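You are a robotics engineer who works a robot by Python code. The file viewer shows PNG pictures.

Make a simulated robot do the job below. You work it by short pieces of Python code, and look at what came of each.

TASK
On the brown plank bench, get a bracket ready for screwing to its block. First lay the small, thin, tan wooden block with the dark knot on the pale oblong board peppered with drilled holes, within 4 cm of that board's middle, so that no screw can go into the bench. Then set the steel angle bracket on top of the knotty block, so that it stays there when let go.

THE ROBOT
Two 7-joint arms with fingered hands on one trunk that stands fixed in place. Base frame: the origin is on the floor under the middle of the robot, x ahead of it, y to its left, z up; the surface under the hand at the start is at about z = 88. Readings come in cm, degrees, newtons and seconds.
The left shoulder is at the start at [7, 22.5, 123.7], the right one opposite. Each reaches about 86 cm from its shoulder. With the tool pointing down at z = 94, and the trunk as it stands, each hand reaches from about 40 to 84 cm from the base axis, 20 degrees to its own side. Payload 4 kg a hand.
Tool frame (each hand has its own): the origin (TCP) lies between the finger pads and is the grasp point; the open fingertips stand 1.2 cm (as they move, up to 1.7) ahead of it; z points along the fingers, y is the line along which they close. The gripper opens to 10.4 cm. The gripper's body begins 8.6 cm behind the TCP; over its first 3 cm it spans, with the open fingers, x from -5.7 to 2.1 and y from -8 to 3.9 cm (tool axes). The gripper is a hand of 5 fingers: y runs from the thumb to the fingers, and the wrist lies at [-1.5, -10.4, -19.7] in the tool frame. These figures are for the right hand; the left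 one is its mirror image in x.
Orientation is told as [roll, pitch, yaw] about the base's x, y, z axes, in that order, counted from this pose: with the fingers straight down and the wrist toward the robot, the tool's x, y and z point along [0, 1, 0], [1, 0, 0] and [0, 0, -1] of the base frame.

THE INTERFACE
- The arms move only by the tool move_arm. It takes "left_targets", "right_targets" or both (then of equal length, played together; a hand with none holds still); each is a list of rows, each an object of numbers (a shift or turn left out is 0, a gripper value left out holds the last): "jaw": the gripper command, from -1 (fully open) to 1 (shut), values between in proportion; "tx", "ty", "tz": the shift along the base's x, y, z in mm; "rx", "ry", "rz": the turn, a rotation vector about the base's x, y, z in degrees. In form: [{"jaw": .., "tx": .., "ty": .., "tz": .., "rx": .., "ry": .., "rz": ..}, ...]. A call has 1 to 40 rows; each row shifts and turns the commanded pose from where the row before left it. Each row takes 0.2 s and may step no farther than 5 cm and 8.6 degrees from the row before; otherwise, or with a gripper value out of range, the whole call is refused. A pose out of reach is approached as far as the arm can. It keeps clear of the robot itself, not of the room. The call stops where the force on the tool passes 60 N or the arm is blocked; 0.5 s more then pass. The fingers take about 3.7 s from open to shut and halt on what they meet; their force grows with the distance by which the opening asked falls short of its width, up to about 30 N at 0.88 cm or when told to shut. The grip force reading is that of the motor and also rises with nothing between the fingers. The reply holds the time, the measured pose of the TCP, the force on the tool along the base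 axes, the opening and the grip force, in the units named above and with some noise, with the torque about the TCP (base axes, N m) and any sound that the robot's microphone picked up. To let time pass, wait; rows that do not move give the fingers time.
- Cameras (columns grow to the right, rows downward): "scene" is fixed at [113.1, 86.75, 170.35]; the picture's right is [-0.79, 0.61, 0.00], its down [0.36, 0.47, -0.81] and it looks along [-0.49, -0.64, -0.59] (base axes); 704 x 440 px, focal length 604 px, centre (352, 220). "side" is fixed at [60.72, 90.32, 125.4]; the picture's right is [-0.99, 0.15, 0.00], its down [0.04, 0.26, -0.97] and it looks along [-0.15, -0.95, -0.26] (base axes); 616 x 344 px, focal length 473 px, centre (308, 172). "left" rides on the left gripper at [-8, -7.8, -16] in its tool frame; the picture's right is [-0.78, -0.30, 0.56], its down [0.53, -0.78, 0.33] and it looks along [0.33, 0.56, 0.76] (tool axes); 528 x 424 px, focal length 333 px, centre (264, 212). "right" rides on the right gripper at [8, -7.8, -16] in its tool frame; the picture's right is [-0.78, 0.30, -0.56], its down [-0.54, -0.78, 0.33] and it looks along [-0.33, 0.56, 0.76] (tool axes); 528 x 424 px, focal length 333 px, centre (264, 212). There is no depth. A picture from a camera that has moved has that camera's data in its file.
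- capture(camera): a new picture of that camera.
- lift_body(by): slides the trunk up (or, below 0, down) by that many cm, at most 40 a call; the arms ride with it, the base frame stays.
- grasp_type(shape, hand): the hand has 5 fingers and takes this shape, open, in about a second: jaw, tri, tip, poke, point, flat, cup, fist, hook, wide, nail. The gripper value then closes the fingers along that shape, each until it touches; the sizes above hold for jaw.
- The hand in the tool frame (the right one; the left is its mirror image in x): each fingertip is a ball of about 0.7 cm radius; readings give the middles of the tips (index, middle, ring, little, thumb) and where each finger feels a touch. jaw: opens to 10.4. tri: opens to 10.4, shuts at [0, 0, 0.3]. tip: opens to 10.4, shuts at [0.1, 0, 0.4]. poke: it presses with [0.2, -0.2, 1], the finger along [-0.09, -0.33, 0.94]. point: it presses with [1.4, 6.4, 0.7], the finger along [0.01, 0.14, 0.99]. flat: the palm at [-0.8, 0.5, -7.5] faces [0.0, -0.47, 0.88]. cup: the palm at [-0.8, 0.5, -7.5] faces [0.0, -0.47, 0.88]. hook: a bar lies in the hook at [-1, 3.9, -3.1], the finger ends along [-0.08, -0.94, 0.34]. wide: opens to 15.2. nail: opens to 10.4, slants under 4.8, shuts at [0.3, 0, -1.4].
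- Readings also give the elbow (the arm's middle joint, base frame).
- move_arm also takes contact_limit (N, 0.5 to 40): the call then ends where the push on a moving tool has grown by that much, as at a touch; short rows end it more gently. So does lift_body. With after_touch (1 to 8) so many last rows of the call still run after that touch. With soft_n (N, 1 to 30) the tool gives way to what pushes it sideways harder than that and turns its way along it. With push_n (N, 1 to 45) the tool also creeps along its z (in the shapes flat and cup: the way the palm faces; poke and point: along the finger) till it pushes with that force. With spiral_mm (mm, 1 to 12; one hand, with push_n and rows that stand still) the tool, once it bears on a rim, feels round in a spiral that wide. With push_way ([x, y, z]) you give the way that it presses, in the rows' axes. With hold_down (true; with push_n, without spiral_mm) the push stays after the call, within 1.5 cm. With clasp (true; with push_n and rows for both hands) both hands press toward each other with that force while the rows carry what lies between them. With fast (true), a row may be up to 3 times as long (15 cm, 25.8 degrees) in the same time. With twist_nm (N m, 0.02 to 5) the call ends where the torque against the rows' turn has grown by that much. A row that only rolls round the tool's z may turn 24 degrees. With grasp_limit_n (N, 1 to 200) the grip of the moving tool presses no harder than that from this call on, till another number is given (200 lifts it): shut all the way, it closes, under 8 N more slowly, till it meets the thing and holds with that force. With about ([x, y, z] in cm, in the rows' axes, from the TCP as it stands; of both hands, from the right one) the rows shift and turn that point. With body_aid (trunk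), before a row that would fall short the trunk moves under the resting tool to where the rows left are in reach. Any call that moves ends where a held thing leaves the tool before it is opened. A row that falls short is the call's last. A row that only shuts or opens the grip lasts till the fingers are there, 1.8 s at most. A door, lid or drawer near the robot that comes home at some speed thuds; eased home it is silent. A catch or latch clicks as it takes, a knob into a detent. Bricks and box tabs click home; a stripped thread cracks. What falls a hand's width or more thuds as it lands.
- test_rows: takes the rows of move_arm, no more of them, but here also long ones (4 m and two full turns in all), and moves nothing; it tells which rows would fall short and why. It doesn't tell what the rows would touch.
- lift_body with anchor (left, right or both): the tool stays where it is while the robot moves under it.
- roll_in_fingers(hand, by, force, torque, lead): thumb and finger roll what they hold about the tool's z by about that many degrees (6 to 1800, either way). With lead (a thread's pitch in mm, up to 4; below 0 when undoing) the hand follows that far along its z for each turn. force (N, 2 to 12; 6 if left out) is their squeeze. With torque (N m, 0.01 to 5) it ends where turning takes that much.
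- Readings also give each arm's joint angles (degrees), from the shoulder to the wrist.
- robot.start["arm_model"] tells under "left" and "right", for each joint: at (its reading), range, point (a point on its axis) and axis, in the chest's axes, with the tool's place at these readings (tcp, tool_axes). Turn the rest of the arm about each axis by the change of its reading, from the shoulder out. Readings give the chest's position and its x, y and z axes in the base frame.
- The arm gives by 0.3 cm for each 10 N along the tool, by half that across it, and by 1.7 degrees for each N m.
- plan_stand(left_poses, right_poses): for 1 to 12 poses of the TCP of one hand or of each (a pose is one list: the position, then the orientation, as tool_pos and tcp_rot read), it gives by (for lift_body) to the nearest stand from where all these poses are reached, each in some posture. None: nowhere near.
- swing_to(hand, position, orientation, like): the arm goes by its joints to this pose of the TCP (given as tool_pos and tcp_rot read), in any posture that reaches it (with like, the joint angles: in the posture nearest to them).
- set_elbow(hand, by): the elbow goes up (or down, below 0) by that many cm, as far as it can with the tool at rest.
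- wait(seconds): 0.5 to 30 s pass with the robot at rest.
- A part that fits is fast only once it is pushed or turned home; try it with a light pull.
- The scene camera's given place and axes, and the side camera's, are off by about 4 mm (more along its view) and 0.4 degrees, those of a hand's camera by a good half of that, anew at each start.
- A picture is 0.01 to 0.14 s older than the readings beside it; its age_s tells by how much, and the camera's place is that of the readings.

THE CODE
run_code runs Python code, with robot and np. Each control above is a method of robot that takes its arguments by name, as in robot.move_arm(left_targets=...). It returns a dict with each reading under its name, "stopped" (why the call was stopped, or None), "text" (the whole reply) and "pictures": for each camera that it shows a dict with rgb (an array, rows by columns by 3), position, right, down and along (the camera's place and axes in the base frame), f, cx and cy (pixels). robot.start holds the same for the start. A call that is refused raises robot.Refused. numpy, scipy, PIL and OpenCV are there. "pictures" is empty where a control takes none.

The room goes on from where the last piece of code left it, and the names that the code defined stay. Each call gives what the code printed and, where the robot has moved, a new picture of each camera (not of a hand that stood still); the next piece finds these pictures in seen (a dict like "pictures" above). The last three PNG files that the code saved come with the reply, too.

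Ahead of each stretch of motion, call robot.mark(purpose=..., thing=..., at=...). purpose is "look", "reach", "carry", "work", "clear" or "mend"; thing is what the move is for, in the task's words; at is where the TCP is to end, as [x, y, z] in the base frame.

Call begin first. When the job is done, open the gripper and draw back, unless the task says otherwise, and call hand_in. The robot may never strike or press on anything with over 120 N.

Request:
begin()

```text
The code runs in /workdir/runs/start0.
time_s: 0.0
left_tool_pos: [43.1, 37.04, 124.36]
left_tcp_rot: [0.0, 0.0, 0.0]
left_ft_force: [0.0, -0.2, 0.0]
left_torque: [0.0, -0.01, 0.02]
left_opening: 10.38
left_grip_force: 0.0
left_shape: jaw
left_fingertips: [[-0.63, 5.79, 0.25], [1.09, 5.89, 0.34], [2.79, 6.01, 0.01], [4.32, 5.67, -1.85], [-0.01, -5.89, 0.23]]
left_joint angles: [65.6, 69.9, -16.2, 117.8, 80.2, -110.1, 33.8]
left_elbow: [18.81, 53.44, 120.55]
right_tool_pos: [59.4, -13.63, 108.86]
right_tcp_rot: [0.0, 0.0, 0.0]
right_ft_force: [0.7, -0.3, 0.0]
right_torque: [0.0, 0.01, 0.0]
right_opening: 10.39
right_grip_force: 0.0
right_shape: jaw
right_fingertips: [[0.6, 5.83, 0.33], [-1.05, 5.94, 0.35], [-2.75, 5.93, 0.02], [-4.33, 5.74, -1.91], [0.05, -5.91, 0.15]]
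right_joint angles: [70.9, 33.1, -55.6, 103.1, 46.1, -95.7, 53.2]
right_elbow: [34.3, -39.11, 115.25]
trunk travel left (down, up): [-73.2, 20.8]
chest position: [0.06, 0.04, 123.69]
chest axes: [[1.0, -0.0002, -0.0002], [0.0002, 1.0, -0.0001], [0.0002, 0.0001, 1.0]]
at 0 s; pictures: scene, right, left, side
```

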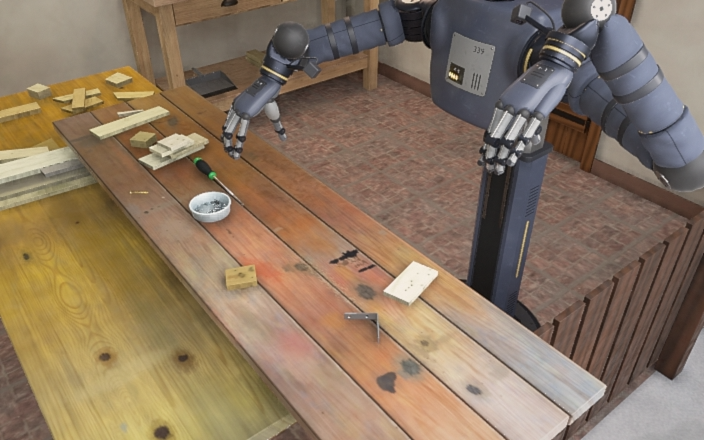

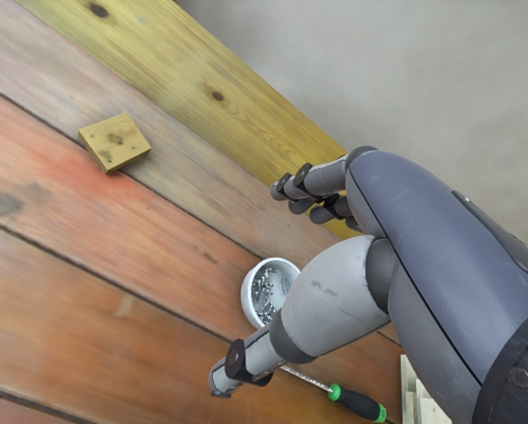

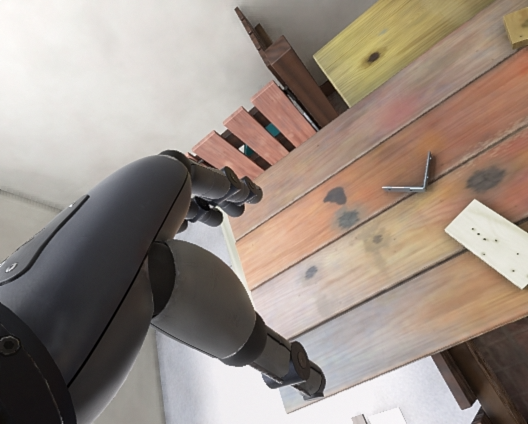

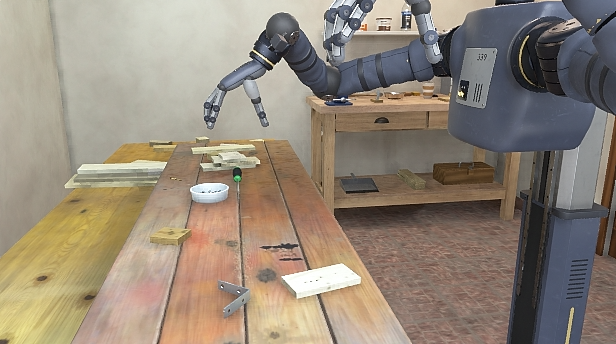

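```python
from PIL import Image
import cv2
print(robot.start.keys())
P0=robot.start['pictures']
for k,p in P0.items():
    print(k,{a:b for a,b in p.items() if a!='rgb'})
def crop(p,box,s,name,grid=True):
    x0,y0,x1,y1=box
    im=np.ascontiguousarray(p['rgb'][y0:y1,x0:x1]).astype(np.uint8)
    im=cv2.resize(im,None,fx=s,fy=s,interpolation=cv2.INTER_CUBIC)
    if grid:
        for x in range((x0//10+1)*10,x1,10):
            X=int((x-x0+.5)*s); cv2.line(im,(X,0),(X,8),(0,255,255),1); cv2.putText(im,str(x),(X-12,20),0,0.35,(0,255,255),1)
        for y in range((y0//10+1)*10,y1,10):
            Y=int((y-y0+.5)*s); cv2.line(im,(0,Y),(8,Y),(0,255,255),1); cv2.putText(im,str(y),(10,Y+4),0,0.35,(0,255,255),1)
    if name: Image.fromarray(im).save(name)
    return im
crop(P0['scene'],(210,240,450,360),5,'a.png')
crop(P0['side'],(140,210,370,330),5,'b.png')
crop(P0['left'],(370,130,528,300),6,'c.png')
print(robot.start['arm_model'])
```

```text
dict_keys(['stopped', 'text', 'time_s', 'left_tool_pos', 'left_tcp_rot', 'left_ft_force', 'left_torque', 'left_opening', 'left_grip_force', 'left_shape', 'left_fingertips', 'left_joint angles', 'left_elbow', 'right_tool_pos', 'right_tcp_rot', 'right_ft_force', 'right_torque', 'right_opening', 'right_grip_force', 'right_shape', 'right_fingertips', 'right_joint angles', 'right_elbow', 'trunk travel left (down, up)', 'chest position', 'chest axes', 'pictures', 'arm_model'])
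scene {'position': array([113.1 ,  86.75, 170.35]), 'right': array([-0.7911,  0.6117,  0.    ]), 'down': array([ 0.3616,  0.4675, -0.8067]), 'along': array([-0.4935, -0.6381, -0.591 ]), 'f': 604.4, 'cx': 352.0, 'cy': 220.0, 'age_s': 0.096}
right {'position': array([ 51.78,  -5.8 , 124.74]), 'right': array([ 0.2967, -0.7753,  0.5575]), 'down': array([-0.7772, -0.5352, -0.3308]), 'along': array([ 0.5549, -0.3352, -0.7614]), 'f': 332.9, 'cx': 264.0, 'cy': 212.0, 'age_s': 0.042}
left {'position': array([ 35.22,  29.05, 140.19]), 'right': array([-0.2964, -0.7764, -0.5561]), 'down': array([-0.7767,  0.5348, -0.3328]), 'along': array([ 0.5557,  0.3333, -0.7616]), 'f': 332.9, 'cx': 264.0, 'cy': 212.0, 'age_s': 0.049}
side {'position': array([ 60.72,  90.32, 125.4 ]), 'right': array([-0.9882,  0.1532,  0.    ]), 'down': array([ 0.0397,  0.2563, -0.9658]), 'along': array([-0.148 , -0.9544, -0.2594]), 'f': 472.6, 'cx': 308.0, 'cy': 172.0, 'age_s': 0.061}
{'left': {'at': [65.59, 69.92, -16.23, 117.79, 80.21, -110.07, 33.83], 'range': [[-66.0, 170.0], [-23.0, 147.0], [-147.0, 147.0], [2.0, 144.0], [-164.0, 164.0], [-115.0, 115.0], [-172.0, 172.0]], 'point': [[6.98, 15.49, 0.01], [6.98, 22.49, 0.01], [10.07, 31.79, -1.39], [18.57, 53.29, -3.14], [23.85, 49.67, 4.71], [32.63, 38.65, 20.38], [35.94, 38.65, 15.99]], 'axis': [[0.0, -1.0, -0.0001], [0.4131, -0.0001, 0.9107], [-0.3127, -0.9392, 0.1417], [0.7058, -0.3296, -0.627], [-0.4165, 0.5229, -0.7437], [-0.4446, -0.8307, -0.335], [-0.6019, 0.0001, 0.7986]], 'slides': [False, False, False, False, False, False, False], 'tcp': [43.07, 37.15, 0.66], 'tool_axes': [[0.0, 1.0, -0.0001], [1.0, 0.0, 0.0001], [0.0001, -0.0001, -1.0]]}, 'right': {'at': [70.9, 33.09, -55.63, 103.12, 46.07, -95.74, 53.24], 'range': [[-66.0, 170.0], [-23.0, 147.0],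 [-147.0, 147.0], [2.0, 144.0], [-164.0, 164.0], [-115.0, 115.0], [-172.0, 172.0]], 'point': [[6.98, -15.51, 0.01], [6.98, -22.51, 0.01], [14.82, -27.92, -2.71], [34.33, -39.15, -8.26], [40.26, -31.99, -4.28], [49.01, -15.18, 4.96], [52.31, -15.17, 0.57]], 'axis': [[0.0, -1.0, -0.0001], [-0.327, 0.0001, -0.945], [0.7917, -0.546, -0.274], [-0.0213, -0.473, 0.8808], [0.4148, 0.7974, 0.4383], [0.6403, -0.598, 0.482], [0.6017, 0.0005, -0.7987]], 'slides': [False, False, False, False, False, False, False], 'tcp': [59.45, -13.67, -14.76], 'tool_axes': [[-0.0007, 1.0, 0.0001], [1.0, 0.0007, -0.0001], [-0.0001, 0.0001, -1.0]]}}
at 0 s; pictures: a.png, b.png, c.png
```

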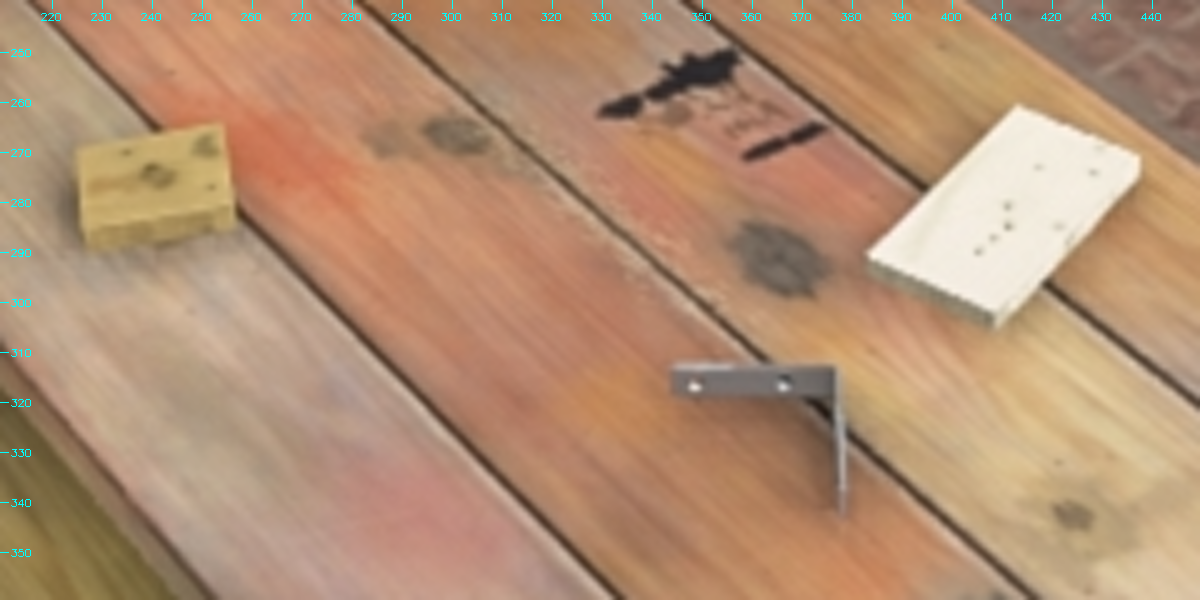

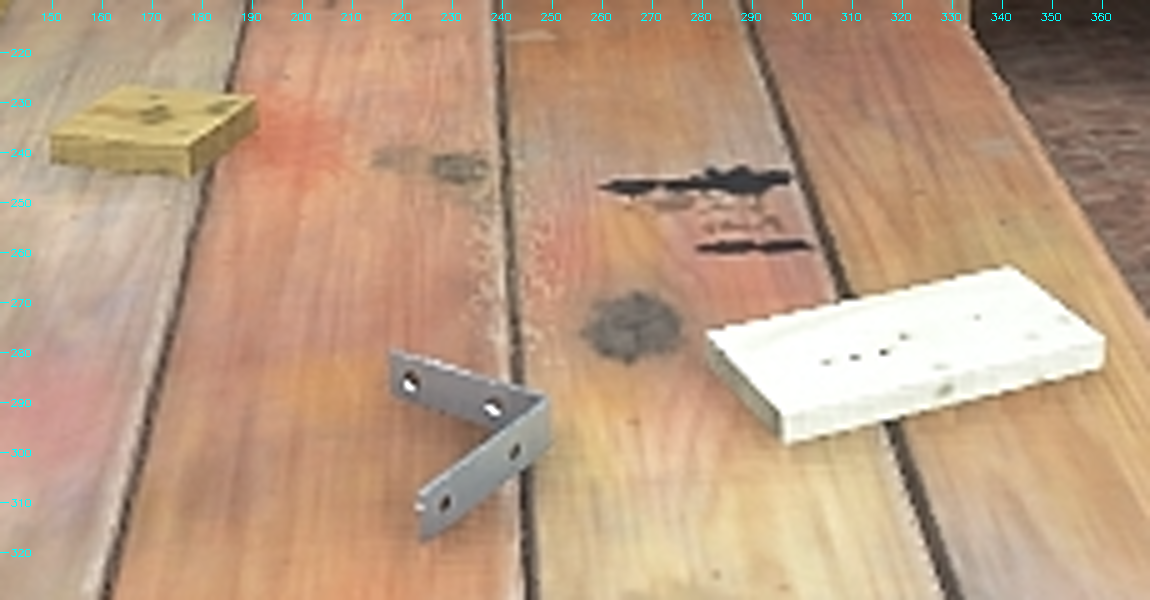

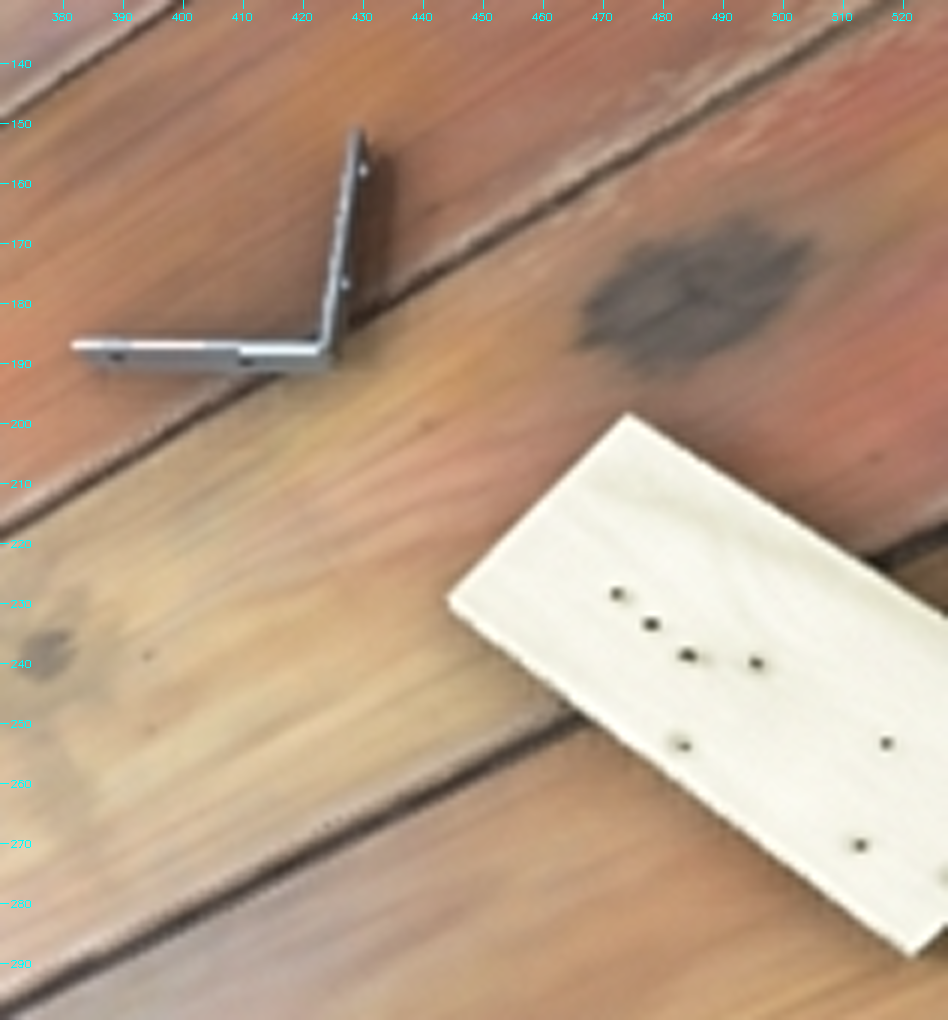

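```python
crop(P0['right'],(65,100,165,190),10,'a.png')
crop(P0['scene'],(0,60,260,230),5,'b.png')
a=crop(P0['scene'],(215,255,270,300),10,None); b=crop(P0['side'],(143,215,198,260),10,None); c=crop(P0['left'],(473,0,528,60),10,None)
im=np.zeros((1050,1100,3),np.uint8); im[:450,:550]=a; im[:450,550:]=b; im[450:,:550]=c
Image.fromarray(im).save('c.png')
```

```text
at 0 s; pictures: a.png, b.png, c.png
```

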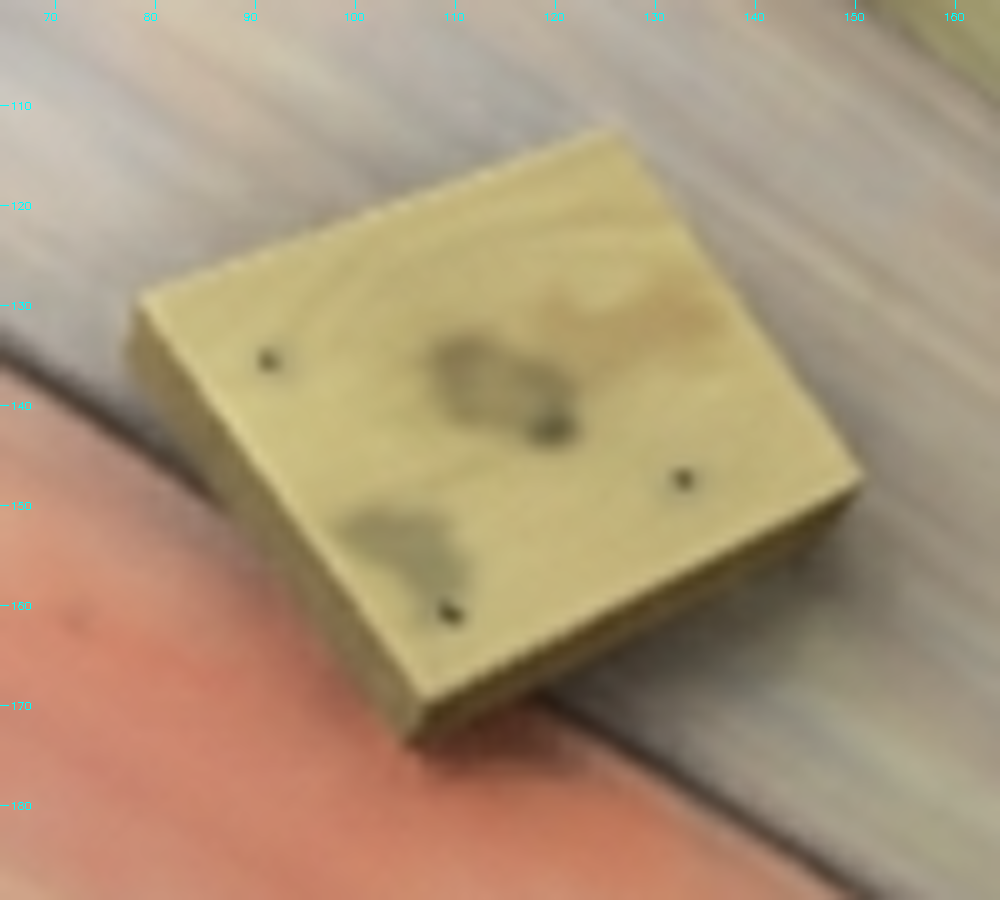

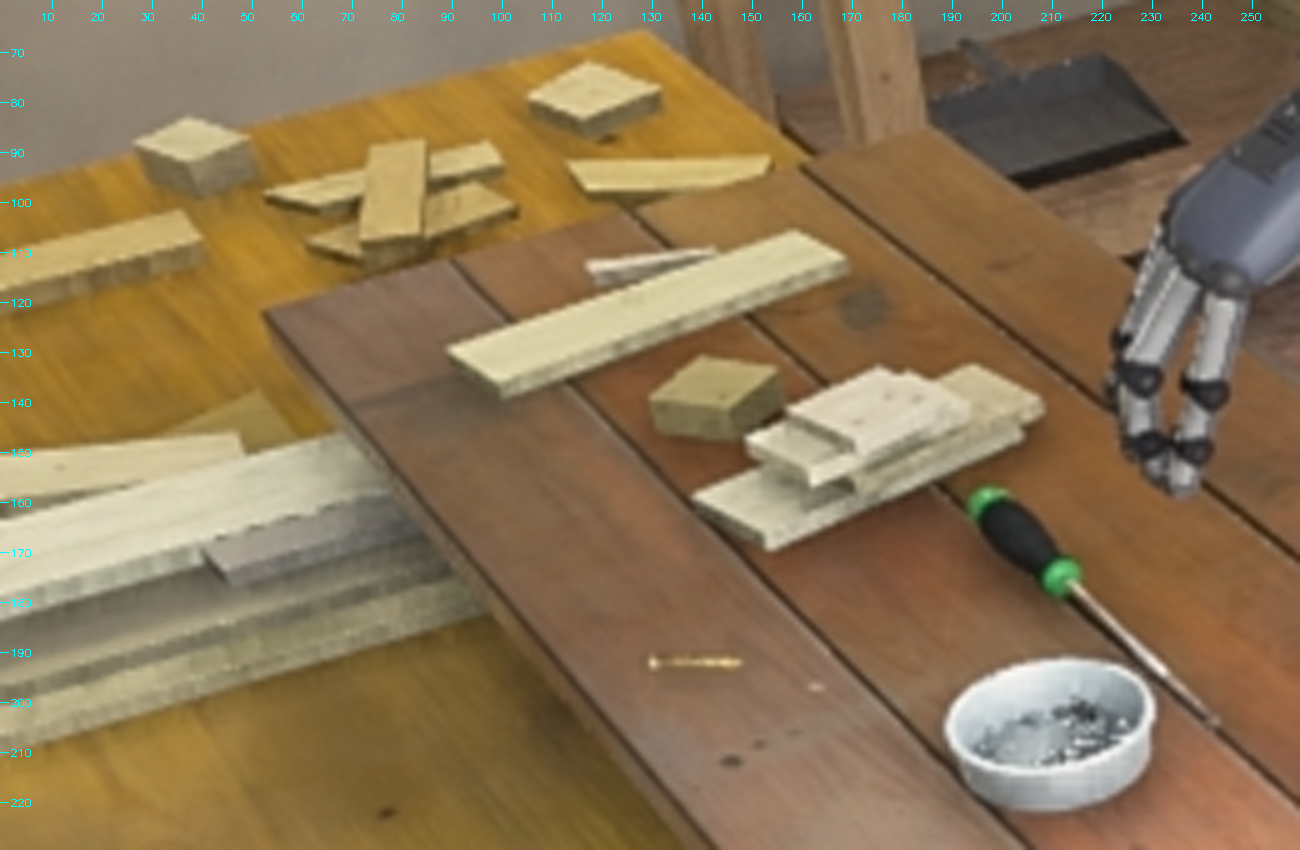

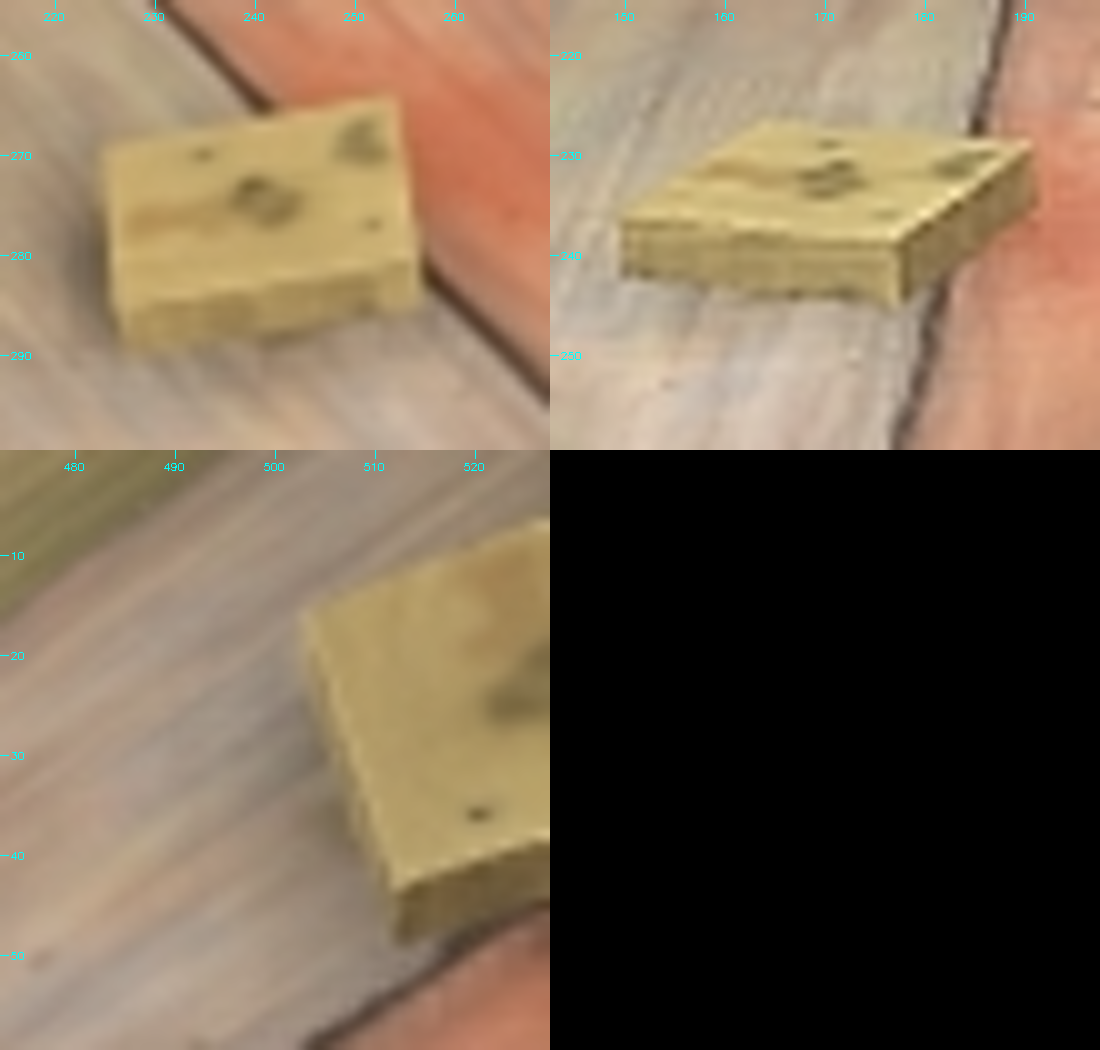

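```python
from scipy.optimize import least_squares
from scipy.spatial.transform import Rotation as Rot
np.set_printoptions(precision=2,suppress=True,linewidth=150)
def ray(p,uv):
    d=p['along']+p['right']*(uv[0]-p['cx'])/p['f']+p['down']*(uv[1]-p['cy'])/p['f']
    return np.array(p['position'],float),d/np.linalg.norm(d)
def proj(p,X):
    d=np.array(X,float)-p['position']; z=d@p['along']
    return np.stack([p['cx']+p['f']*(d@p['right'])/z,p['cy']+p['f']*(d@p['down'])/z],-1)
def onz(p,uv,z):
    o,d=ray(p,uv); return o+d*(z-o[2])/d[2]
def tri(obs):
    A=np.zeros((3,3));b=np.zeros(3)
    for p,uv in obs:
        o,d=ray(p,uv);M=np.eye(3)-np.outer(d,d);A+=M;b+=M@o
    return np.linalg.solve(A,b)
def U(o,s,X,Y): return np.array([o[0]+X/s,o[1]+Y/s])
sc1=lambda X,Y:('scene',U((215,255),10,X,Y)); sd1=lambda X,Y:('side',U((143,215),10,X,Y)); r1=lambda X,Y:('right',U((65,100),10,X,Y)); l1=lambda X,Y:('left',U((473,0),10,X,Y))
sc2=lambda X,Y:('scene',U((210,240),5,X,Y)); sd2=lambda X,Y:('side',U((140,210),5,X,Y)); l2=lambda X,Y:('left',U((370,130),6,X,Y))
OBS={'A':[sc1(103,150),sd1(215,122),r1(863,478)],'B':[sc1(395,97),sd1(483,143),r1(425,702)],
'C':[sc1(420,255),sd1(350,241),r1(140,297),l1(397,438)],'D':[sc1(117,310),sd1(70,222),r1(615,127),l1(303,165)],
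'Cb':[sc1(422,305),sd1(350,305),r1(127,355),l1(400,495)],'Bb':[sd1(483,200),r1(412,748)],
'bh1':[sc1(373,223),sd1(335,215),r1(268,360),l1(478,364)],'bh2':[sc1(204,154),sd1(278,144),r1(683,479)],
'E':[sc2(868,256),sd2(706,333),l2(628,413)],'F':[sc2(1018,105),sd2(1008,267)],'G':[sc2(1141,157),sd2(1104,338),l2(911,955)],'H':[sc2(995,314),sd2(783,413),l2(447,598)],
'Hb':[sc2(995,328),sd2(785,443)],
'h1':[sc2(979,251),sd2(826,362),l2(617,594)],'h3':[sc2(1009,226),sd2(884,352),l2(688,655)],'h4':[sc2(1008,206),sd2(904,337),l2(756,663)],
'e1':[sc2(671,365),sd2(391,351),l2(357,129)],'k':[sc2(837,366),sd2(548,398),l2(326,351)],'e2':[sc2(843,497),sd2(419,492),l2(72,345)],
'e1b':[sc2(673,394),sd2(392,395)],'e2b':[sc2(841,520),sd2(422,542)],
'stain':[sc2(778,258),sd2(632,326),l2(692,298)]}
X0={}
for k,o in OBS.items():
    X0[k]=tri([(P0[c],uv) for c,uv in o]); print(k,X0[k],[(c,(proj(P0[c],X0[k])-uv).round(1).tolist()) for c,uv in o])
cams=['scene','side','left','right']
def adj(p,v):
    R=Rot.from_rotvec(np.radians(v[3:])).as_matrix(); q=dict(p); q['position']=p['position']+v[:3]
    for a in('right','down','along'): q[a]=R@p[a]
    return q
keys=list(OBS)
def res(v):
    r=[];Q={}
    for i,c in enumerate(cams):
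        w=v[6*i:6*i+6];Q[c]=adj(P0[c],w); s=1 if i<2 else .55
        r+=list(w[:3]/(.35*s))+list(w[3:]/(.3*s))
    for j,k in enumerate(keys):
        X=v[24+3*j:27+3*j]
        for c,uv in OBS[k]: r+=list((proj(Q[c],X)-uv)/.4)
    return np.array(r)
s=least_squares(res,np.r_[np.zeros(24),np.concatenate([X0[k] for k in keys])])
print(s.cost,s.x[:24].reshape(4,6))
XB={k:s.x[24+3*j:27+3*j] for j,k in enumerate(keys)}
CA={c:s.x[6*i:6*i+6] for i,c in enumerate(cams)}
for k in keys: print(k,XB[k])
for a,b in['AB','BC','CD','DA','EF','FG','GH','HE',('k','e1'),('k','e2')]:
    d=XB[b]-XB[a]; print(a,b,np.linalg.norm(d).round(2),np.degrees(np.arctan2(d[1],d[0])).round(1))
```

```text
A [76.08 -4.31 88.78] [('scene', [-1.4, -2.2]), ('side', [-0.3, 1.6]), ('right', [-2.7, -0.1])]
B [70.46 -2.04 88.81] [('scene', [-1.3, -2.2]), ('side', [-0.1, 1.9]), ('right', [-2.4, -0.6])]
C [72.57  2.64 88.79] [('scene', [-1.2, -1.9]), ('side', [0.0, 1.9]), ('right', [-3.3, 1.3]), ('left', [-1.0, -1.4])]
D [78.18  0.22 88.64] [('scene', [-1.4, -1.7]), ('side', [0.1, 1.4]), ('right', [-3.2, 1.4]), ('left', [-1.0, -1.2])]
Cb [72.64  2.6  87.45] [('scene', [-1.1, -1.9]), ('side', [0.2, 1.9]), ('right', [-2.9, 1.5]), ('left', [-1.5, -1.3])]
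Bb [70.5  -2.36 87.84] [('side', [0.1, 0.1]), ('right', [0.1, -0.1])]
bh1 [72.88  1.27 88.79] [('scene', [-1.2, -1.7]), ('side', [0.7, 1.8]), ('right', [-2.5, 0.8]), ('left', [-1.3, -1.3])]
bh2 [74.59 -2.73 88.88] [('scene', [-1.5, -1.9]), ('side', [-0.1, 1.4]), ('right', [-2.7, -0.1])]
E [54.18 20.68 88.62] [('scene', [-0.3, -1.7]), ('side', [1.0, 2.3]), ('left', [-1.4, -1.3])]
F [43.87 18.3  89.29] [('scene', [0.4, -0.8]), ('side', [-0.7, 0.9])]
G [41.47 23.14 88.71] [('scene', [0.2, -1.7]), ('side', [1.2, 2.2]), ('left', [-1.4, -2.6])]
H [52.38 26.22 88.63] [('scene', [-0.1, -1.8]), ('side', [1.0, 2.6]), ('left', [-1.1, -1.6])]
Hb [52.64 26.66 88.15] [('scene', [0.3, -0.9]), ('side', [-0.7, 1.0])]
h1 [50.58 23.26 88.69] [('scene', [-0.1, -1.5]), ('side', [1.2, 2.2]), ('left', [-1.3, -1.6])]
h3 [48.66 22.91 88.7 ] [('scene', [-0.1, -1.5]), ('side', [1.1, 2.1]), ('left', [-1.3, -1.7])]
h4 [47.85 21.96 88.67] [('scene', [-0.1, -1.6]), ('side', [1.0, 2.1]), ('left', [-1.4, -1.6])]
e1 [64.26 21.19 89.07] [('scene', [0.0, -1.5]), ('side', [0.9, 2.3]), ('left', [-1.0, -1.4])]
k [59.36 25.04 89.08] [('scene', [-0.1, -1.5]), ('side', [1.5, 2.6]), ('left', [-1.2, -1.9])]
e2 [63.29 30.1  89.12] [('scene', [-0.2, -2.5]), ('side', [0.6, 3.6]), ('left', [-1.1, -1.2])]
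e1b [64.52 21.74 88.05] [('scene', [0.3, -1.1]), ('side', [-0.8, 1.2])]
e2b [63.49 30.42 88.06] [('scene', [0.3, -1.5]), ('side', [-1.1, 1.7])]
stain [56.35 17.77 87.55] [('scene', [-0.1, -1.5]), ('side', [1.3, 2.3]), ('left', [-1.4, -1.8])]
20.551328572725858 [[-0.08 -0.05  0.34 -0.26 -0.04 -0.11]
 [-0.01  0.16 -0.18 -0.13  0.12 -0.13]
 [ 0.15 -0.16  0.1  -0.05 -0.12 -0.02]
 [-0.12  0.13 -0.15  0.02  0.13  0.1 ]]
A [75.75 -4.39 89.07]
B [70.12 -2.14 89.09]
C [72.36  2.55 89.15]
D [77.95  0.16 89.01]
Cb [72.41  2.53 87.84]
Bb [70.17 -2.2  87.89]
bh1 [72.63  1.21 89.16]
bh2 [74.27 -2.82 89.16]
E [54.09 20.48 88.91]
F [43.28 17.46 89.03]
G [41.39 23.   88.99]
H [52.3  26.02 88.9 ]
Hb [52.18 25.93 87.87]
h1 [50.51 23.08 88.96]
h3 [48.59 22.74 88.97]
h4 [47.78 21.79 88.95]
e1 [64.16 20.99 89.34]
k [59.27 24.83 89.34]
e2 [63.19 29.87 89.39]
e1b [64.17 21.   87.82]
e2b [63.14 29.75 87.82]
stain [56.25 17.59 87.85]
A B 6.07 158.2
B C 5.2 64.5
C D 6.08 -23.2
D A 5.05 -115.7
E F 11.23 -164.4
F G 5.85 108.8
G H 11.32 15.5
H E 5.82 -72.1
k e1 6.22 -38.2
k e2 6.38 52.2
at 0 s; pictures: none, as the robot has not moved
```

```python
def row(d,rz=0,jaw=None):
    r={'tx':float(d[0]*10),'ty':float(d[1]*10),'tz':float(d[2]*10),'rz':float(rz)}
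    if jaw is not None: r['jaw']=jaw
    return r
def legs(p,yaw,wps):
    rows=[];p=np.array(p,float)
    for q,y in wps:
        q=np.array(q,float);rows.append(row(q-p,y-yaw));p=q;yaw=y
    return rows
S=robot.start
w=[((74,-1,96),-22.5),((74,-1,89.5),-22.5),((73,0,95),-22.5),((47.8,21.7,96),15.6),((47.8,21.7,90.6),15.6)]
print(robot.test_rows(right_targets=legs(S['right_tool_pos'],0,w))['text'])
print(robot.test_rows(left_targets=legs(S['left_tool_pos'],0,w))['text'])
w2=[((74,-1,96),66),((74,-1,89.5),66),((73,0,95),66),((47.8,21.7,96),105),((47.8,21.7,90.6),105)]
print(robot.test_rows(right_targets=legs(S['right_tool_pos'],0,w2))['text'])
for yy in(15.6,-74.4):
    w3=[((60.8,26.8,96),-38),((60.8,26.8,89.3),-38),((60.8,26.8,95),-38),((46,21.7,96),yy),((46,21.7,91.6),yy)]
    print(robot.test_rows(left_targets=legs(S['left_tool_pos'],0,w3))['text'])
print(robot.plan_stand(right_poses=[[74,-1,89.5,0,0,-22.5],[47.8,21.7,90.6,0,0,15.6]],left_poses=[[60.8,26.8,89.3,0,0,-38],[46,21.7,91.6,0,0,15.6]])['text'])
```

```text
every row is in reach
right fingertips at the last pose, as now bent (base frame): [[53.3, 23.8, 90.3], [53.8, 22.2, 90.2], [54.3, 20.6, 90.6], [54.5, 19.1, 92.5], [42.2, 20.1, 90.4]]
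every row is in reach
left fingertips at the last pose, as now bent (base frame): [[53.5, 22.8, 90.2], [53.2, 24.5, 90.1], [52.8, 26.1, 90.5], [52.1, 27.5, 92.4], [42.1, 20.2, 90.3]]
right hand would fall short: row 1, 2, 3 (row 1: the arm is stretched; short by 1.2 cm and 3.0 degrees; another posture of the arm reaches the last pose; with body_aid the robot looks for a place from which the rows are in reach)
right fingertips at the last pose, as now bent (base frame): [[45.8, 27.1, 90.3], [47.4, 27.7, 90.2], [49.0, 28.1, 90.6], [50.5, 28.3, 92.5], [49.4, 16.0, 90.4]]
every row is in reach
left fingertips at the last pose, as now bent (base frame): [[51.7, 22.8, 91.2], [51.4, 24.5, 91.1], [51.0, 26.1, 91.5], [50.3, 27.5, 93.4], [40.3, 20.2, 91.3]]
every row is in reach
left fingertips at the last pose, as now bent (base frame): [[47.0, 16.1, 91.2], [48.6, 16.4, 91.1], [50.3, 16.8, 91.5], [51.7, 17.5, 93.4], [44.4, 27.5, 91.3]]
by: None
at 0 s; pictures: scene, side
```

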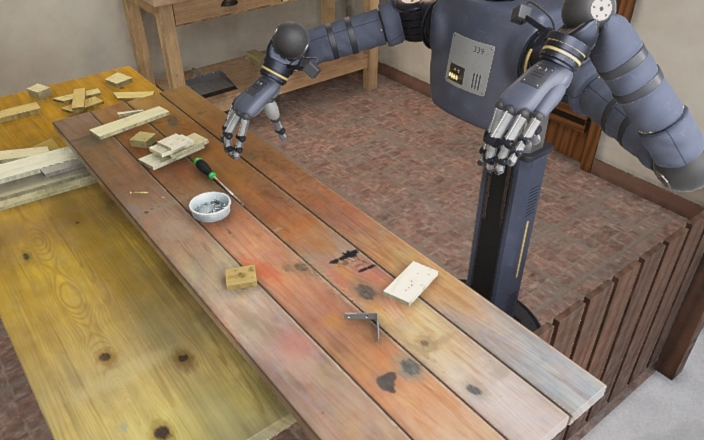

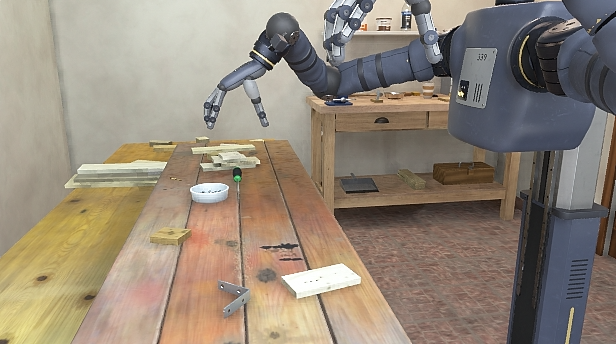

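```python
def jaw_for(o): return float(1-2*o/10.4)
def bez(pts,t):
    p=[np.array(q,float) for q in pts]
    while len(p)>1: p=[a*(1-t)+b*t for a,b in zip(p[:-1],p[1:])]
    return p[0]
def flow(pts,dyaw,n,jaw=None,yaw_win=(0,1)):
    ts=np.linspace(0,1,400); C=np.array([bez(pts,t) for t in ts]); L=np.r_[0,np.cumsum(np.linalg.norm(np.diff(C,axis=0),axis=1))]
    u=np.linspace(0,1,n+1); s=(1-np.cos(np.pi*u))/2
    Q=np.stack([np.interp(s*L[-1],L,C[:,i]) for i in range(3)],1)
    w=np.clip((u-yaw_win[0])/(yaw_win[1]-yaw_win[0]),0,1); Y=dyaw*(1-np.cos(np.pi*w))/2
    return [row(Q[i+1]-Q[i],Y[i+1]-Y[i],jaw) for i in range(n)]
def show(r,h):
    print('t',r.get('time_s'),'stopped',r['stopped'])
    for k,v in r.items():
        if k.startswith(h) or 'sound' in k: print(' ',k,v)
p=np.array(S['right_tool_pos']); g=np.array([74.1,-0.8,93.5])
rows=flow([p,(g[0]-1.5,g[1]-1.3,102),g],-23.3,12,jaw_for(8.2))
print(robot.test_rows(right_targets=rows)['text'])
robot.mark(purpose='reach',thing='small, thin, tan wooden block with the dark knot',at=[74.1,-0.8,89.6])
r=robot.grasp_type(shape='tri',hand='right'); show(r,'right')
r=robot.move_arm(right_targets=rows); print(r['text'])
```

```text
every row is in reach
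right fingertips at the last pose, as now bent (base frame): [[79.7, -2.6, 93.2], [79.2, -4.2, 93.1], [78.5, -5.7, 93.5], [77.7, -7.0, 95.4], [68.7, 1.5, 93.3]]
t 0.9 stopped None
  right_tool_pos [59.39, -13.61, 108.86]
  right_tcp_rot [0.0, 0.0, 0.0]
  right_ft_force [-0.3, 0.2, 0.4]
  right_torque [-0.01, -0.01, -0.02]
  right_opening 10.22
  right_grip_force 0.1
  right_shape tri
  right_fingertips [[0.85, 5.76, 0.37], [-0.93, 5.94, 0.44], [-2.5, -0.8, -5.15], [-3.68, -0.91, -5.5], [0.05, -5.91, 0.15]]
  right_joint angles [70.9, 33.1, -55.6, 103.1, 46.1, -95.8, 53.3]
  right_elbow [34.34, -39.28, 115.27]
time_s: 3.8
left_tool_pos: [43.12, 37.06, 124.34]
left_tcp_rot: [0.0, 0.0, 0.0]
left_ft_force: [0.1, 0.4, 0.6]
left_torque: [-0.04, 0.02, -0.04]
left_opening: 10.38
left_grip_force: 0.1
left_shape: jaw
left_fingertips: [[-0.63, 5.79, 0.25], [1.09, 5.89, 0.34], [2.79, 6.01, 0.01], [4.32, 5.67, -1.85], [-0.01, -5.89, 0.23]]
left_joint angles: [65.6, 69.9, -16.3, 117.7, 80.2, -110.0, 33.8]
left_elbow: [18.81, 53.44, 120.55]
right_tool_pos: [74.2, -0.84, 93.62]
right_tcp_rot: [0.1, 0.1, -23.4]
right_ft_force: [-0.6, -0.2, -0.6]
right_torque: [0.01, 0.0, 0.02]
right_opening: 8.0
right_grip_force: 0.1
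right_shape: tri
right_fingertips: [[0.87, 4.85, 0.42], [-0.81, 4.7, 0.43], [-2.5, -0.76, -5.51], [-3.6, -0.8, -6.19], [0.01, -4.9, 0.27]]
right_joint angles: [76.5, -8.7, -78.1, 30.0, 37.0, -69.3, 69.3]
right_elbow: [38.7, -15.43, 116.77]
right joints allow a turn about the tool's z of: [10.0, -70.0]
trunk travel left (down, up): [-73.2, 20.8]
chest position: [0.06, 0.05, 123.69]
chest axes: [[1.0, 0.0, -0.0001], [0.0, 1.0, -0.0002], [0.0001, 0.0002, 1.0]]
at 4 s; pictures: scene, right, side
```

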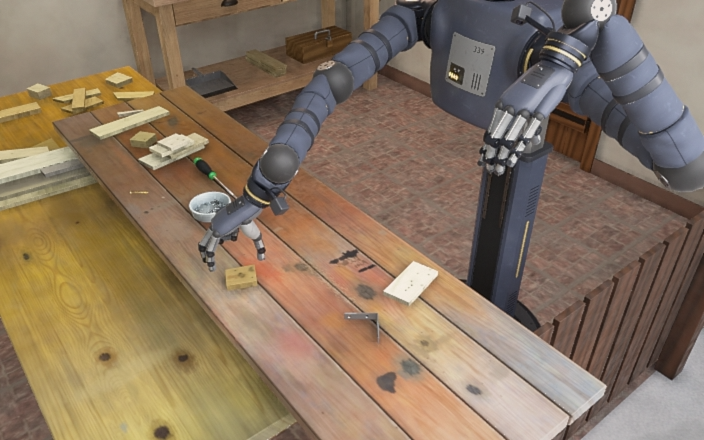

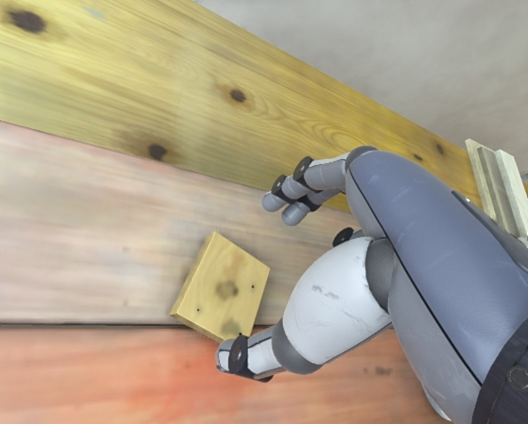

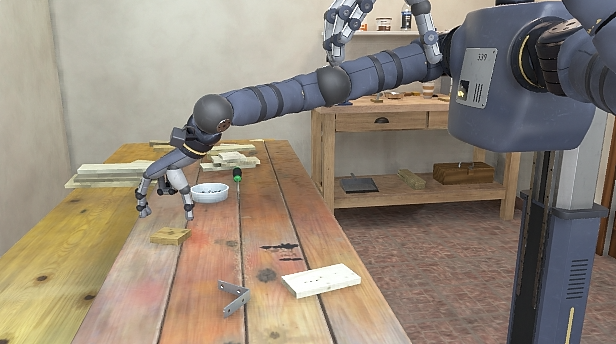

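```python
P1=dict(seen)
R0=np.array([[0,1,0],[1,0,0],[0,0,-1]],float).T
def toolR(rot): return Rot.from_euler('xyz',rot,degrees=True).as_matrix()@R0
def tips(r,h): return np.array(r[h+'_tool_pos'])+np.array(r[h+'_fingertips'])@toolR(r[h+'_tcp_rot']).T
def over(p,box,s,name,pts):
    im=crop(p,box,s,None)
    for X in pts:
        uv=(proj(p,X)-box[:2])*s; cv2.circle(im,(int(uv[0]),int(uv[1])),3,(255,0,0),-1)
    Image.fromarray(im).save(name)
print(tips(r,'right'))
over(P1['right'],(155,180,325,385),5,'a.png',[XB[k] for k in['A','B','C','D','Cb','bh1','bh2']]+list(tips(r,'right')))
over(adj(P1['side'],CA['side']),(120,170,220,260),9,'b.png',[XB[k] for k in['A','B','C','D','Cb']]+list(tips(r,'right')))
over(adj(P1['scene'],CA['scene']),(185,215,285,305),9,'c.png',[XB[k] for k in['A','B','C','D','Cb']]+list(tips(r,'right')))
```

```text
[[79.   -1.97 93.19]
 [78.19 -3.45 93.18]
 [72.51 -2.85 99.13]
 [72.04 -3.84 99.81]
 [69.71  1.12 93.36]]
at 4 s; pictures: a.png, b.png, c.png
```

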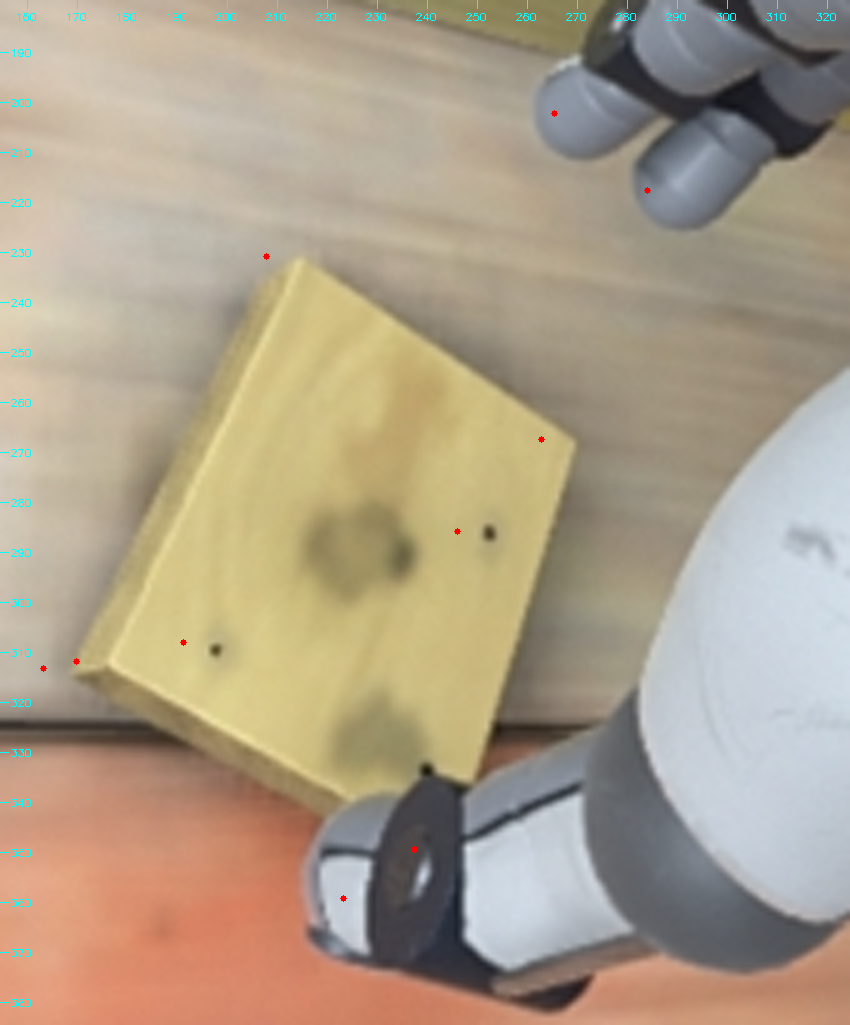

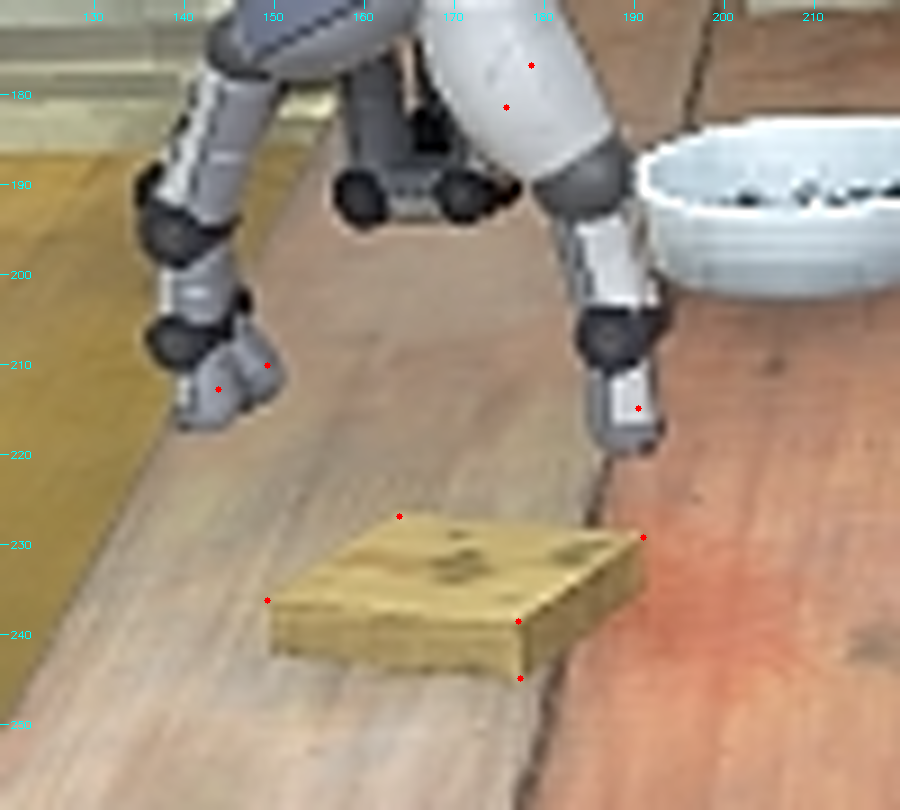

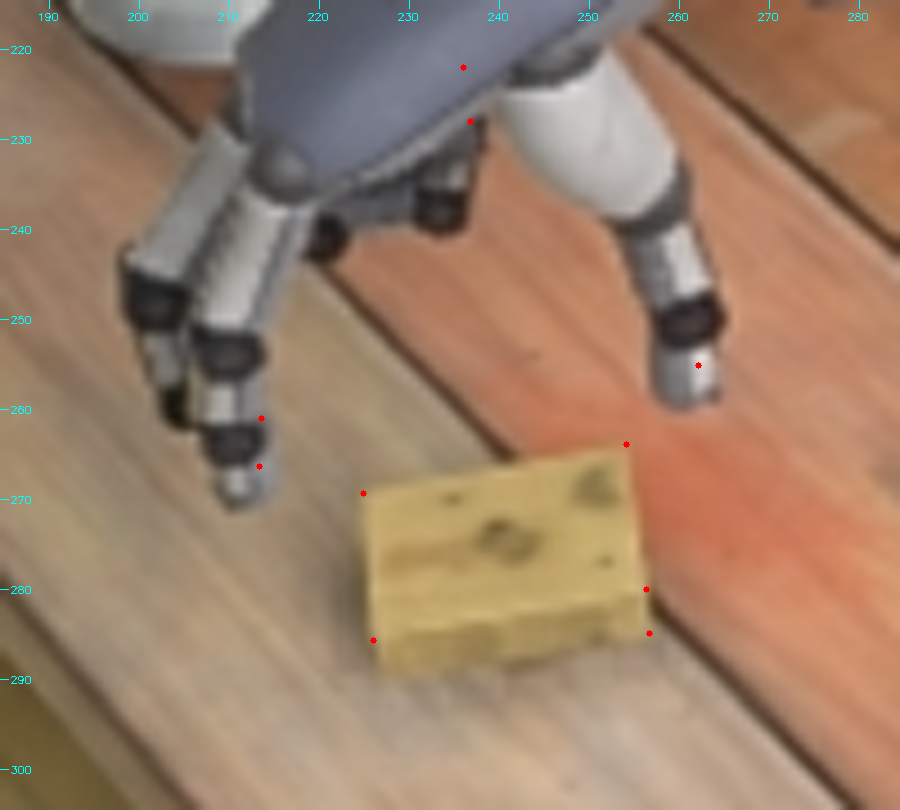

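```python
def adjc(p,v):
    B=np.stack([p['right'],p['down'],p['along']],1); q=dict(p); q['position']=p['position']+B@v[:3]
    B2=B@Rot.from_rotvec(np.radians(v[3:])).as_matrix()
    q['right'],q['down'],q['along']=B2.T
    return q
O2={k:[(c,P0[c],uv) for c,uv in o] for k,o in OBS.items()}
for k,xy in dict(D=(302,257),A=(577,442),C=(108,665),Cb=(72,675),bh1=(216,650),bh2=(489,533)).items(): O2[k].append(('right',P1['right'],U((155,180),5,*xy)))
T=tips(r,'right')
KN=[('right',P1['right'],U((155,180),5,582,110),T[0],1.5),('right',P1['right'],U((155,180),5,681,182),T[1],1.5),
('side',P1['side'],U((120,170),9,207,398),T[0],.6),('side',P1['side'],U((120,170),9,257,370),T[1],.6),('side',P1['side'],U((120,170),9,628,418),T[4],.6),
('scene',P1['scene'],U((185,215),9,243,480),T[0],.6),('scene',P1['scene'],U((185,215),9,685,378),T[4],.6)]
def bundle():
    keys=list(O2)
    def res(v):
        r=[];W={}
        for i,c in enumerate(cams):
            w=v[6*i:6*i+6];W[c]=w; s=1 if i<2 else .55
            r+=list(w[:3]/(np.array([.35,.35,.6])*s))+list(w[3:]/(.35*s))
        for j,k in enumerate(keys):
            X=v[24+3*j:27+3*j]
            for c,p,uv in O2[k]: r+=list((proj(adjc(p,W[c]),X)-uv)/.5)
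        for c,p,uv,X,sg in KN: r+=list((proj(adjc(p,W[c]),X)-uv)/sg)
        return np.array(r)
    s=least_squares(res,np.r_[np.zeros(24),np.concatenate([tri([(p,uv) for c,p,uv in O2[k]]) for k in keys])])
    print(s.cost,s.x[:24].reshape(4,6))
    return {k:s.x[24+3*j:27+3*j] for j,k in enumerate(keys)},{c:s.x[6*i:6*i+6] for i,c in enumerate(cams)}
XB,CA=bundle()
for k in XB: print(k,XB[k])
for a,b in['AB','BC','CD','DA','EF','FG','GH','HE',('k','e1'),('k','e2')]:
    d=XB[b]-XB[a]; print(a,b,np.linalg.norm(d).round(2),np.degrees(np.arctan2(d[1],d[0])).round(1))
print(np.mean([XB[k] for k in 'ABCD'],0),np.mean([XB[k] for k in 'EFGH'],0))
```

```text
19.21172272303759 [[ 0.07 -0.28  0.08  0.3   0.06  0.26]
 [ 0.1   0.1  -0.05  0.22  0.22 -0.09]
 [-0.02 -0.13 -0.19  0.15 -0.02 -0.02]
 [-0.33  0.14 -0.08  0.03 -0.19 -0.01]]
A [75.49 -4.28 89.37]
B [69.88 -2.01 89.37]
C [72.14  2.66 89.39]
D [77.69  0.24 89.29]
Cb [72.16  2.64 88.1 ]
Bb [69.93 -2.08 88.16]
bh1 [72.36  1.32 89.43]
bh2 [74.03 -2.7  89.42]
E [53.91 20.54 89.16]
F [43.12 17.55 89.3 ]
G [41.25 23.07 89.25]
H [52.13 26.07 89.14]
Hb [52.01 25.98 88.12]
h1 [50.34 23.14 89.2 ]
h3 [48.42 22.8  89.22]
h4 [47.61 21.85 89.2 ]
e1 [63.96 21.04 89.59]
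k [59.09 24.88 89.58]
e2 [63.   29.9  89.62]
e1b [63.97 21.05 88.06]
e2b [62.95 29.78 88.05]
stain [56.06 17.66 88.1 ]
A B 6.05 158.0
B C 5.19 64.2
C D 6.06 -23.6
D A 5.02 -116.0
E F 11.2 -164.5
F G 5.83 108.8
G H 11.29 15.4
H E 5.81 -72.1
k e1 6.2 -38.2
k e2 6.37 52.1
[73.8  -0.85 89.36] [47.6  21.81 89.21]
at 4 s; pictures: none, as the robot has not moved
```

```python
p=np.array(r['right_tool_pos']); g=np.array([73.82,-0.85,89.33])
rows=flow([p,(g[0],g[1],92),g],0,6)
robot.mark(purpose='reach',thing='small, thin, tan wooden block with the dark knot',at=g.tolist())
r=robot.move_arm(right_targets=rows,contact_limit=3); show(r,'right'); print(tips(r,'right'))
```

```text
t 6.1 stopped None
  right_tool_pos [73.74, -0.87, 89.16]
  right_tcp_rot [0.1, 0.0, -23.3]
  right_ft_force [-0.2, 0.3, 0.7]
  right_torque [0.0, -0.01, 0.0]
  right_opening 8.0
  right_grip_force 0.1
  right_shape tri
  right_fingertips [[0.87, 4.85, 0.42], [-0.81, 4.7, 0.43], [-2.5, -0.76, -5.51], [-3.6, -0.8, -6.19], [0.01, -4.9, 0.27]]
  right_joint angles [72.9, -10.8, -78.6, 24.9, 34.8, -64.3, 69.9]
  right_elbow [37.76, -14.4, 114.48]
  right joints allow a turn about the tool's z of [0.0, -60.0]
[[78.54 -1.99 88.74]
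 [77.74 -3.47 88.73]
 [72.05 -2.87 94.67]
 [71.58 -3.87 95.34]
 [69.24  1.08 88.89]]
at 6 s; pictures: scene, right, side
```

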